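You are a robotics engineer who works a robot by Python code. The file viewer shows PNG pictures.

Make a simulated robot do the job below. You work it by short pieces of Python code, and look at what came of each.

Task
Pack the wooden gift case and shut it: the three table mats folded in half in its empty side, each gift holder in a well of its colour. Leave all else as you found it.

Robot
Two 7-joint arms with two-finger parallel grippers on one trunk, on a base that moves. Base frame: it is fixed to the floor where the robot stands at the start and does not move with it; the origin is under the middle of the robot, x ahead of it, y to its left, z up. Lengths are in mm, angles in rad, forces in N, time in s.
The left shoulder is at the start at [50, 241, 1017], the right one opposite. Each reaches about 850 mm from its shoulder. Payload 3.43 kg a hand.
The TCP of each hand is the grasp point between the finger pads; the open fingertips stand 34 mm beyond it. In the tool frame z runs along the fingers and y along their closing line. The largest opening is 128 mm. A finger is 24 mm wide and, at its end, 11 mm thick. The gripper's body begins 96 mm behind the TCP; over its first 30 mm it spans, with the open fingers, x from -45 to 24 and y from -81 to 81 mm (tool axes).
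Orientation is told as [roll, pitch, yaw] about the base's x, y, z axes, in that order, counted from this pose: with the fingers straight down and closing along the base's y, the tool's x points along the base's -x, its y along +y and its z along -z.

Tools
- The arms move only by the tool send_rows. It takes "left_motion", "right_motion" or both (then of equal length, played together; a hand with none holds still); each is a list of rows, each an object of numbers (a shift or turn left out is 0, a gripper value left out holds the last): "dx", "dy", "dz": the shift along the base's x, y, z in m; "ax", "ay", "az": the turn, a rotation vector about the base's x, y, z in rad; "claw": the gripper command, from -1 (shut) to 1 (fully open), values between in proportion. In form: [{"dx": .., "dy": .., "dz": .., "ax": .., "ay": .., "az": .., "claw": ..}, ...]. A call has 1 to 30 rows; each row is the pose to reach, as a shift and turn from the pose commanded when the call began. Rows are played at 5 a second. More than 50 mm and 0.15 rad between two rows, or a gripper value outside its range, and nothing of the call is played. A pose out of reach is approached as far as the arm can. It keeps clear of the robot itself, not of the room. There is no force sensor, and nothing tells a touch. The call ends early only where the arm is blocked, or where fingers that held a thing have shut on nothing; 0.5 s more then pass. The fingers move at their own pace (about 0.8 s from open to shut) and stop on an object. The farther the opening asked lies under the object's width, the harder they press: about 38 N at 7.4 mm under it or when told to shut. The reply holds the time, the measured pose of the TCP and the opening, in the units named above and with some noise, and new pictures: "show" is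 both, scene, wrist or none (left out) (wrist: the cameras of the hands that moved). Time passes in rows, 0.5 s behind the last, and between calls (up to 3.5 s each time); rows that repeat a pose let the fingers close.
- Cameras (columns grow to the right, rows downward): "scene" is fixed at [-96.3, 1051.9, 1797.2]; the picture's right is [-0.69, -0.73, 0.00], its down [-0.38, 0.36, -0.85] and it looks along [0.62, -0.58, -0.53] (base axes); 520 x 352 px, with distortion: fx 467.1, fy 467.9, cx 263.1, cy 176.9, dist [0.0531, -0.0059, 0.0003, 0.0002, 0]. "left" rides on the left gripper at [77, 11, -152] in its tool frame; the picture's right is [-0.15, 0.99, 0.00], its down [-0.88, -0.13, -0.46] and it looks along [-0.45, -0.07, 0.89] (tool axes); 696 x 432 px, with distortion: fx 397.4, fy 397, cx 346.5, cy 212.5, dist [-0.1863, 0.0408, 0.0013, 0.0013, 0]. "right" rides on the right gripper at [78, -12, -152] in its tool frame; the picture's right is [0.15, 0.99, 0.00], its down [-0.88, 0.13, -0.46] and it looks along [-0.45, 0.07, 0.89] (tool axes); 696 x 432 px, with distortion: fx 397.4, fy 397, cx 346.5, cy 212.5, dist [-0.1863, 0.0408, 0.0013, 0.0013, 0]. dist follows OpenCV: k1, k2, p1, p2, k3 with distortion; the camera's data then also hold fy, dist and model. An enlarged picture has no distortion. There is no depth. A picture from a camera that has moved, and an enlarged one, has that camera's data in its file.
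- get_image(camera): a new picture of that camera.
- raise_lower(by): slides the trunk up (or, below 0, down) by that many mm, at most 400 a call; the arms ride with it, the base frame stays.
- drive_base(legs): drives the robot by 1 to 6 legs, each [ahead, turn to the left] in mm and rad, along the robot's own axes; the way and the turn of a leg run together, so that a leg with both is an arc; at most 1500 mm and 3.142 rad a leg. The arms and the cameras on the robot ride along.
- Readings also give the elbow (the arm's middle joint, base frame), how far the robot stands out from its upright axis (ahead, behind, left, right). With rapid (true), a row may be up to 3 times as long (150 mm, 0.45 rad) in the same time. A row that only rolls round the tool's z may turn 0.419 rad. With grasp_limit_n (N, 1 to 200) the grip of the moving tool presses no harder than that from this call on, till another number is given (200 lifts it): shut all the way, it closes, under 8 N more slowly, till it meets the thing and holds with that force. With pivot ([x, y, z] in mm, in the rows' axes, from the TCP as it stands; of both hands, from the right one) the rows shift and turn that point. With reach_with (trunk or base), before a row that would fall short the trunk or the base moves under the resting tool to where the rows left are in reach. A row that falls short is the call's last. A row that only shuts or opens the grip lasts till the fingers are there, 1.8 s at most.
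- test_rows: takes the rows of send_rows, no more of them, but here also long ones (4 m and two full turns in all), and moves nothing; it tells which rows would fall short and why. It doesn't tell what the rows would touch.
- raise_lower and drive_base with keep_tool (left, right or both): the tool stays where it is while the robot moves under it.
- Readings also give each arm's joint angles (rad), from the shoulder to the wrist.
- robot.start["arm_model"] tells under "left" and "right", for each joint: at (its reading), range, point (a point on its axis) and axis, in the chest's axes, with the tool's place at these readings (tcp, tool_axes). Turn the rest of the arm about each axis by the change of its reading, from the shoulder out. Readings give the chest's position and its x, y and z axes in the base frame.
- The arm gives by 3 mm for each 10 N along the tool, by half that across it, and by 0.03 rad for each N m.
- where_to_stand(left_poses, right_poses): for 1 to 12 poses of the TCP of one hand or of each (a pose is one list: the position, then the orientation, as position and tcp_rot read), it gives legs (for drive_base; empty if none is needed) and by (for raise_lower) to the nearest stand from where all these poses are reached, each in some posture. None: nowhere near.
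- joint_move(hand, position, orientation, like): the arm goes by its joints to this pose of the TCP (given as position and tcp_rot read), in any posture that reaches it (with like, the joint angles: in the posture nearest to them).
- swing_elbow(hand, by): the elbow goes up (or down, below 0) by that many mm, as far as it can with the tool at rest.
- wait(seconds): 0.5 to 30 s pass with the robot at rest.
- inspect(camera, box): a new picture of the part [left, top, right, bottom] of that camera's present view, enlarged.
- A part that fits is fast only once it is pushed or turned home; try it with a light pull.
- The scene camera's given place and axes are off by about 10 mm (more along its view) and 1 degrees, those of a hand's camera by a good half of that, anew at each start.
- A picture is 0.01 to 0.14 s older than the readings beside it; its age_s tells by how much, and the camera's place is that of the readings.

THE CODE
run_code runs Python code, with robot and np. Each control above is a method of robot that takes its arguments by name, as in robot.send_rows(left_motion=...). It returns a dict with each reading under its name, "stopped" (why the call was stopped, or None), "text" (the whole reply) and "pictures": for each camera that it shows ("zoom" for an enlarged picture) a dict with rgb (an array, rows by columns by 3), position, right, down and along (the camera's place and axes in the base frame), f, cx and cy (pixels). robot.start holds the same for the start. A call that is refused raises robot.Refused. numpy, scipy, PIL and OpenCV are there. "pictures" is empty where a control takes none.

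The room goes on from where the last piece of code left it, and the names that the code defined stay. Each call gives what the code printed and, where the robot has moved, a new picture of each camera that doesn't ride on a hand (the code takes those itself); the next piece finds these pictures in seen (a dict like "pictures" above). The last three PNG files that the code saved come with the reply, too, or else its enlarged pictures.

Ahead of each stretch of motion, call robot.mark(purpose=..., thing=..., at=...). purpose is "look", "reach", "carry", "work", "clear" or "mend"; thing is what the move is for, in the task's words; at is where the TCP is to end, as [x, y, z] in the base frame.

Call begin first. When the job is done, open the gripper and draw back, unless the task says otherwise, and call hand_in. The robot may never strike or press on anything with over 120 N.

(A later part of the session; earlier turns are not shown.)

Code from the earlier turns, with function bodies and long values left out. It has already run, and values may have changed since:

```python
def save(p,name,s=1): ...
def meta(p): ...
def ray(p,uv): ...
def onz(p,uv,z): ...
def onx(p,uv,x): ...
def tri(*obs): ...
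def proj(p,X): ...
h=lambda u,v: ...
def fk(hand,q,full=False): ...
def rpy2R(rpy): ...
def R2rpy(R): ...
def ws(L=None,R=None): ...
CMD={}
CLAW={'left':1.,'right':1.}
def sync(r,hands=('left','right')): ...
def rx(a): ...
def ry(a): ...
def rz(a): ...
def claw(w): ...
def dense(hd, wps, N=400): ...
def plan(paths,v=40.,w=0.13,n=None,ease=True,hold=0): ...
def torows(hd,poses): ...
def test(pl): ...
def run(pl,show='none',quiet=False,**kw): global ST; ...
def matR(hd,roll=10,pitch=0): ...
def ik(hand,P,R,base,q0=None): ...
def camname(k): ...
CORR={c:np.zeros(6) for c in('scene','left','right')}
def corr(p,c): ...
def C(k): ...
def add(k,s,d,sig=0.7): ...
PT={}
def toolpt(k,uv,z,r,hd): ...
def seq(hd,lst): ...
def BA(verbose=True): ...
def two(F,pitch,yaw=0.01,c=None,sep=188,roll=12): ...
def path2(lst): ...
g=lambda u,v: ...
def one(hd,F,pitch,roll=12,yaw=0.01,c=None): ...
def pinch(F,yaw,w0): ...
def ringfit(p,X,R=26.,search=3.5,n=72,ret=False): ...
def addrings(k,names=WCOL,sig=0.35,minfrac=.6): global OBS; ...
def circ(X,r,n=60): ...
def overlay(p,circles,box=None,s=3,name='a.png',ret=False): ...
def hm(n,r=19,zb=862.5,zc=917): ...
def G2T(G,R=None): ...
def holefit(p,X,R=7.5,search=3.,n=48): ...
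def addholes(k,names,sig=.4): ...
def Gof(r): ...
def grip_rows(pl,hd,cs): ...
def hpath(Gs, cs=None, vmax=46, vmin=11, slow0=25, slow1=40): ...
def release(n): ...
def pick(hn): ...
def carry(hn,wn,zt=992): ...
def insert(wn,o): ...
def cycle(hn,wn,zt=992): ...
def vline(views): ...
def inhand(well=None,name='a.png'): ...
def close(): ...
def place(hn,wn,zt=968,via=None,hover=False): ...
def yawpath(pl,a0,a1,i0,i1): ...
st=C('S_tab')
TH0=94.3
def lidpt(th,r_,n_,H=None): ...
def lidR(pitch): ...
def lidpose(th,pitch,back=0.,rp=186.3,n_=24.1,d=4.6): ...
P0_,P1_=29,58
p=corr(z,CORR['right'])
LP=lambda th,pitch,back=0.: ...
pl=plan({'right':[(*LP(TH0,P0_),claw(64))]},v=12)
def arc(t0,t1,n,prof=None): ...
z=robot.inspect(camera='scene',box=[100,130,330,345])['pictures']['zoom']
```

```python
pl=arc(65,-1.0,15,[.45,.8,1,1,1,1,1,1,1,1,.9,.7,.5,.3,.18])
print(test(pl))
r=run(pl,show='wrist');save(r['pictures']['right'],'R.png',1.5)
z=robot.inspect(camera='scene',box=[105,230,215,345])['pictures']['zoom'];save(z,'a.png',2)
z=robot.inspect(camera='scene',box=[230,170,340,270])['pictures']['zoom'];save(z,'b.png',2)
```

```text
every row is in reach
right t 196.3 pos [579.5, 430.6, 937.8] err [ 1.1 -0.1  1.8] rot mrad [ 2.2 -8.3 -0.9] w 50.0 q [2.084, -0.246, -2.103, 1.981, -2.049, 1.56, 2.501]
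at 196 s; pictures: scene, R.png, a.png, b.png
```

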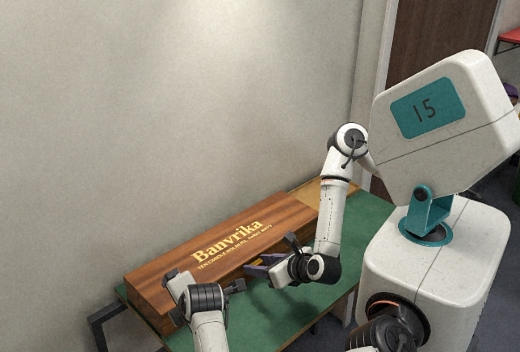

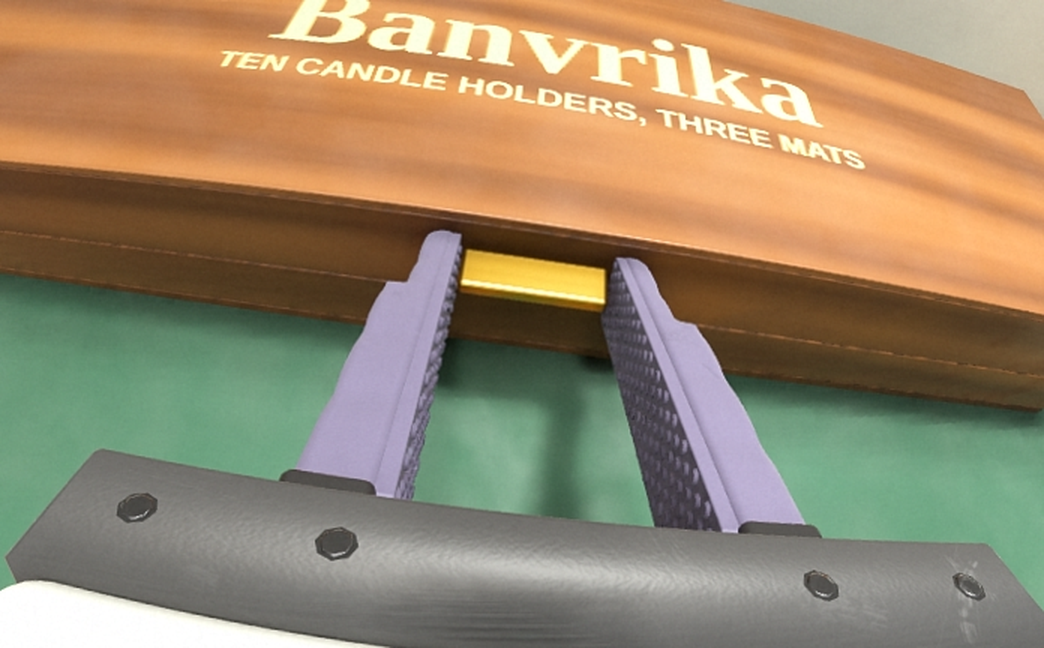

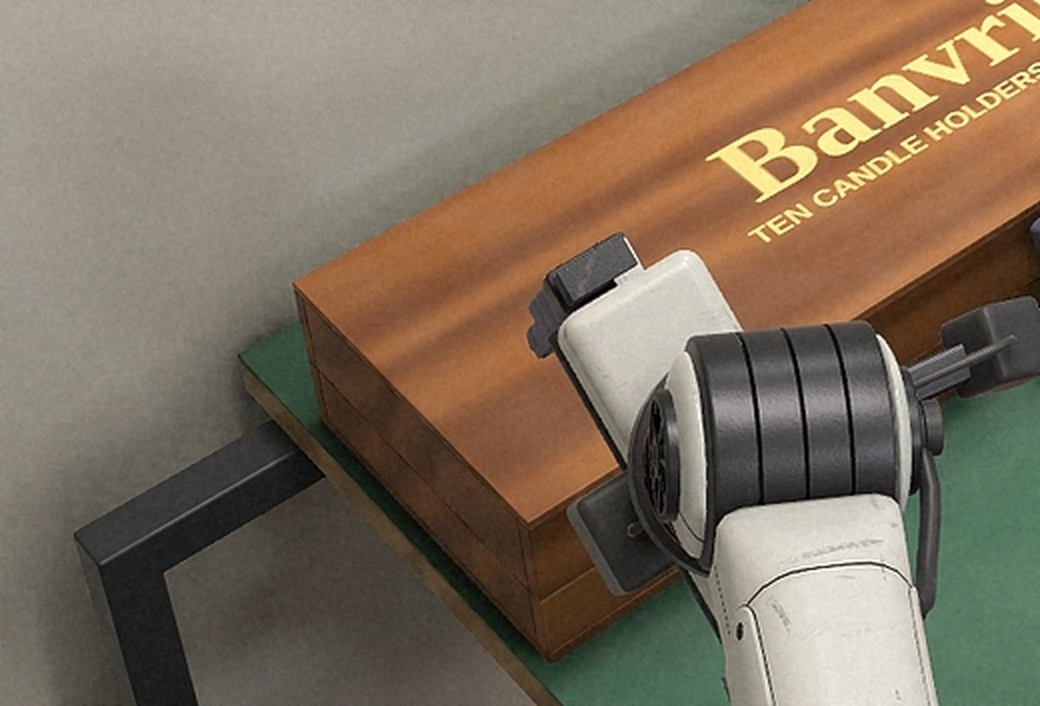

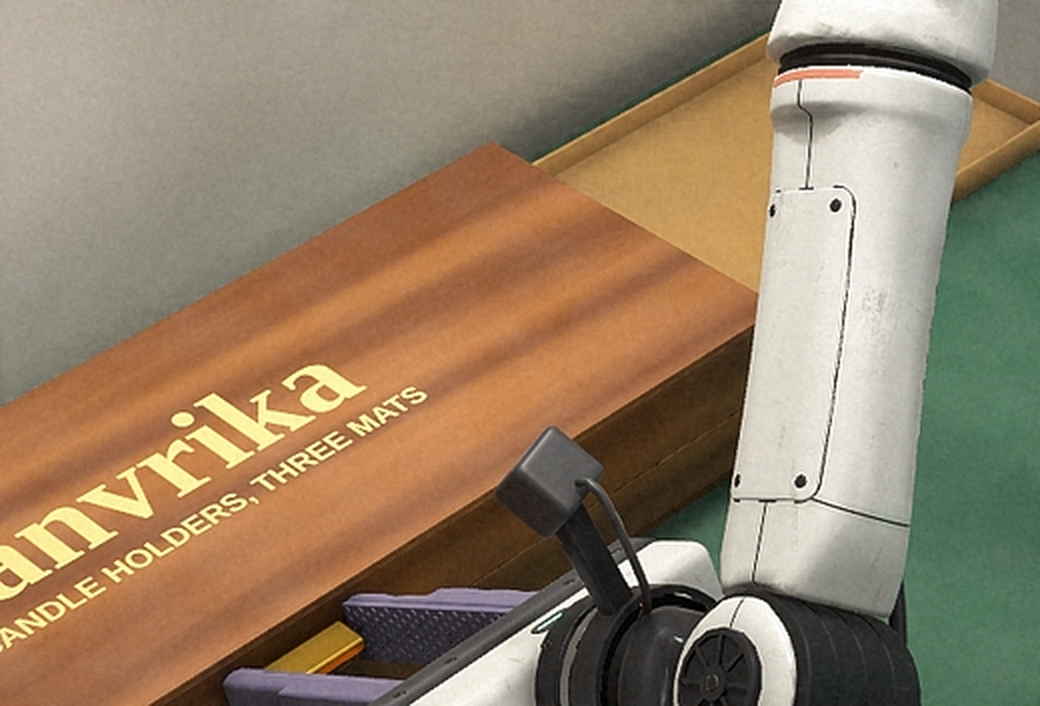

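```python
robot.mark(purpose='clear',thing='lid of the gift case',at=[535,395,1025])
P,R=CMD['right'];CLAW['right']=claw(72)
pl=plan({'right':[(P+[-18,0,16],R,claw(85)),([535,395,1025],lidR(38),1.)]},v=24,w=.08)
pl['right']=[(P+[0,0,1.2],R,claw(72))]*2+pl['right']
print(test(pl))
r=run(pl,show='wrist',grasp_limit_n=200);save(r['pictures']['right'],'R.png',1.5)
z=robot.inspect(camera='scene',box=[115,265,185,345])['pictures']['zoom'];save(z,'a.png',2)
p=corr(z,CORR['scene']);print(proj(p,[PT['kFLo'],PT['kBLo']])*2)
z=robot.inspect(camera='scene',box=[90,150,410,352])['pictures']['zoom'];save(z,'b.png',2)
```

```text
every row is in reach
right t 198.7 pos [534.8, 394.4, 1025.1] err [-0.2 -0.6  0.1] rot mrad [ 0.  -3.8  2.7] w 127.0 q [2.168, 0.113, -1.717, 2.08, -1.649, 1.58, 2.135]
[[640.9 555.5]
 [303.9 211.2]]
at 199 s; pictures: scene, R.png, a.png, b.png
```

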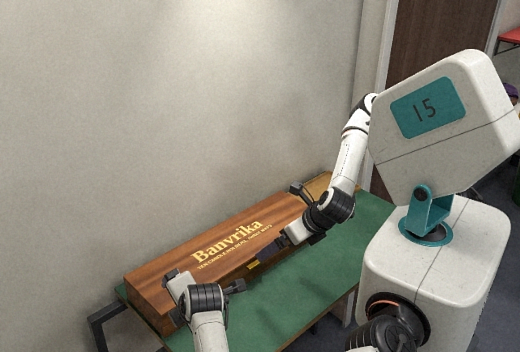

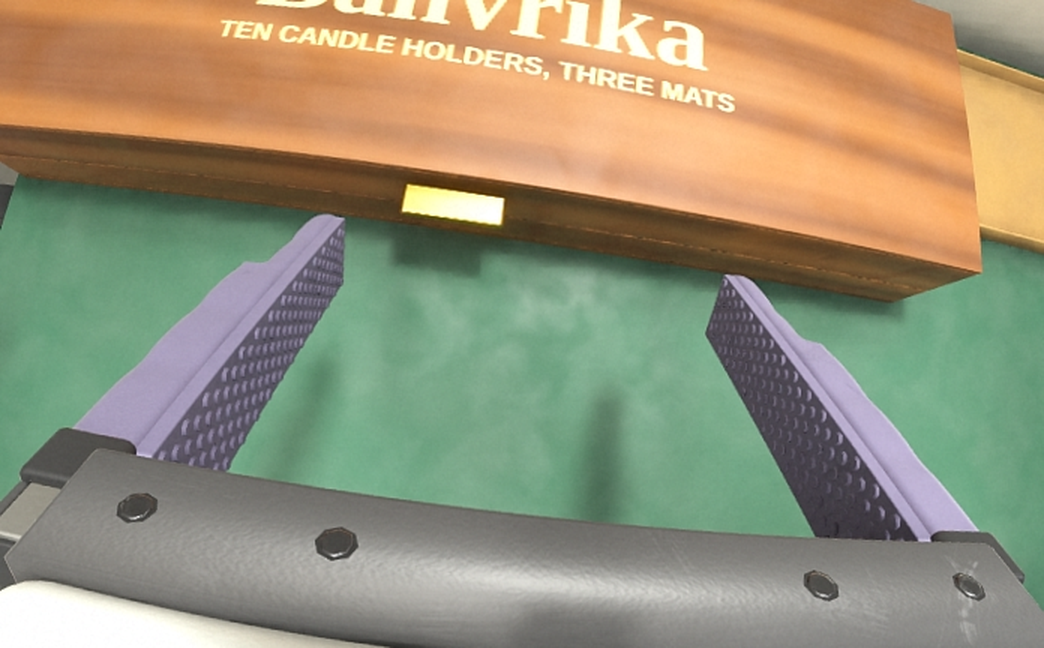

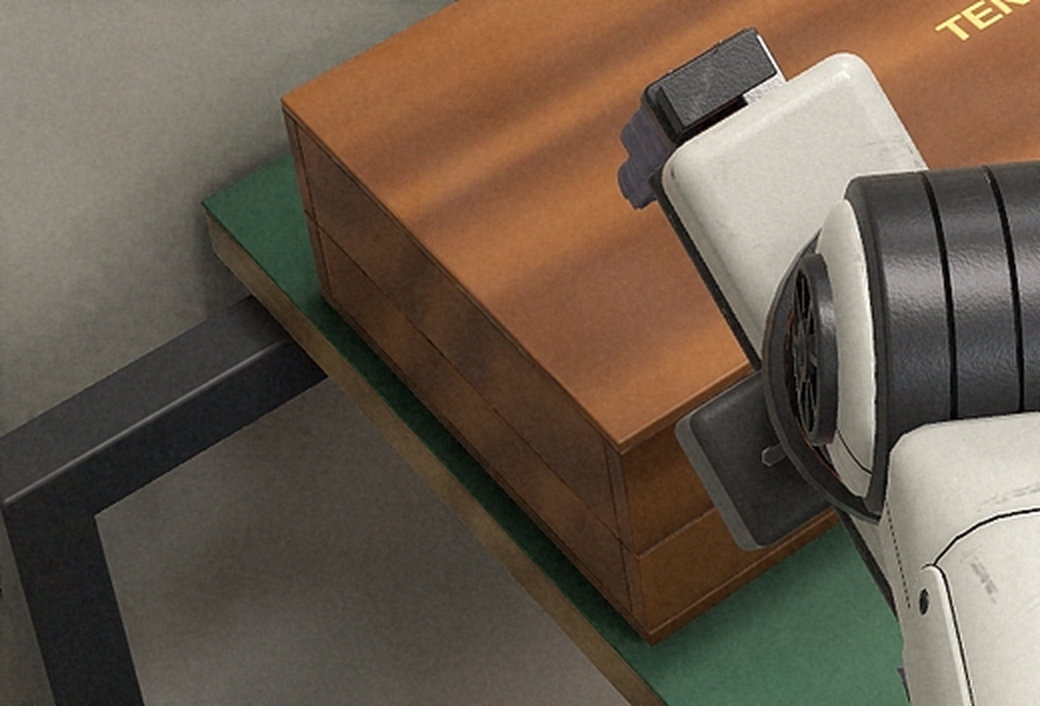

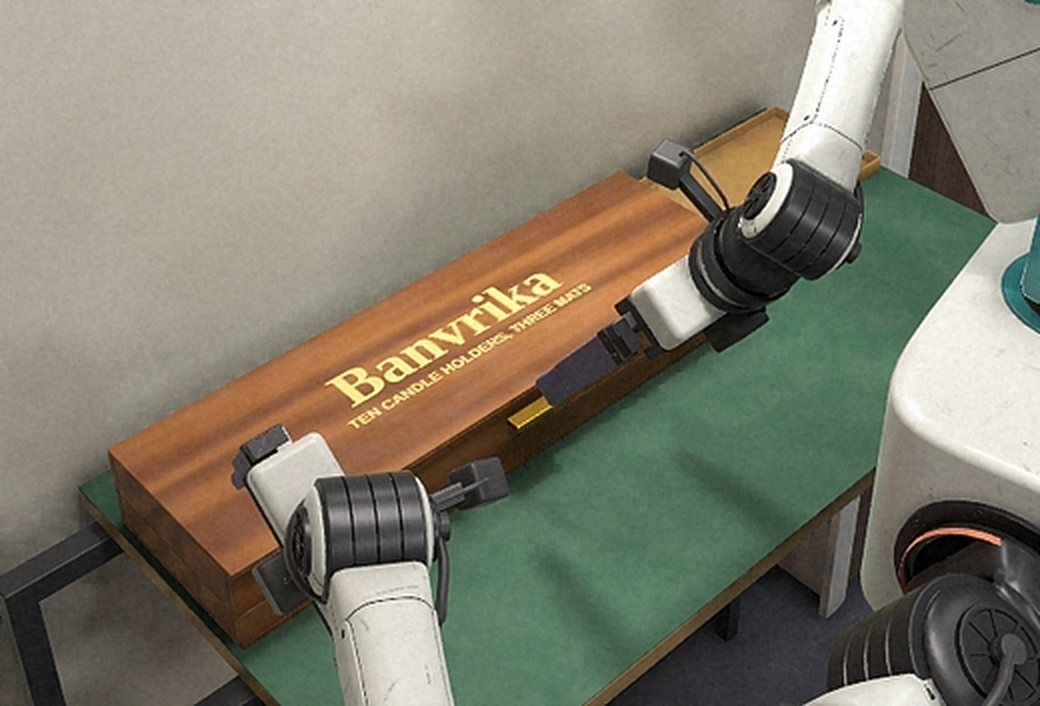

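Request:
hand_in()

```text
Handed in.
```

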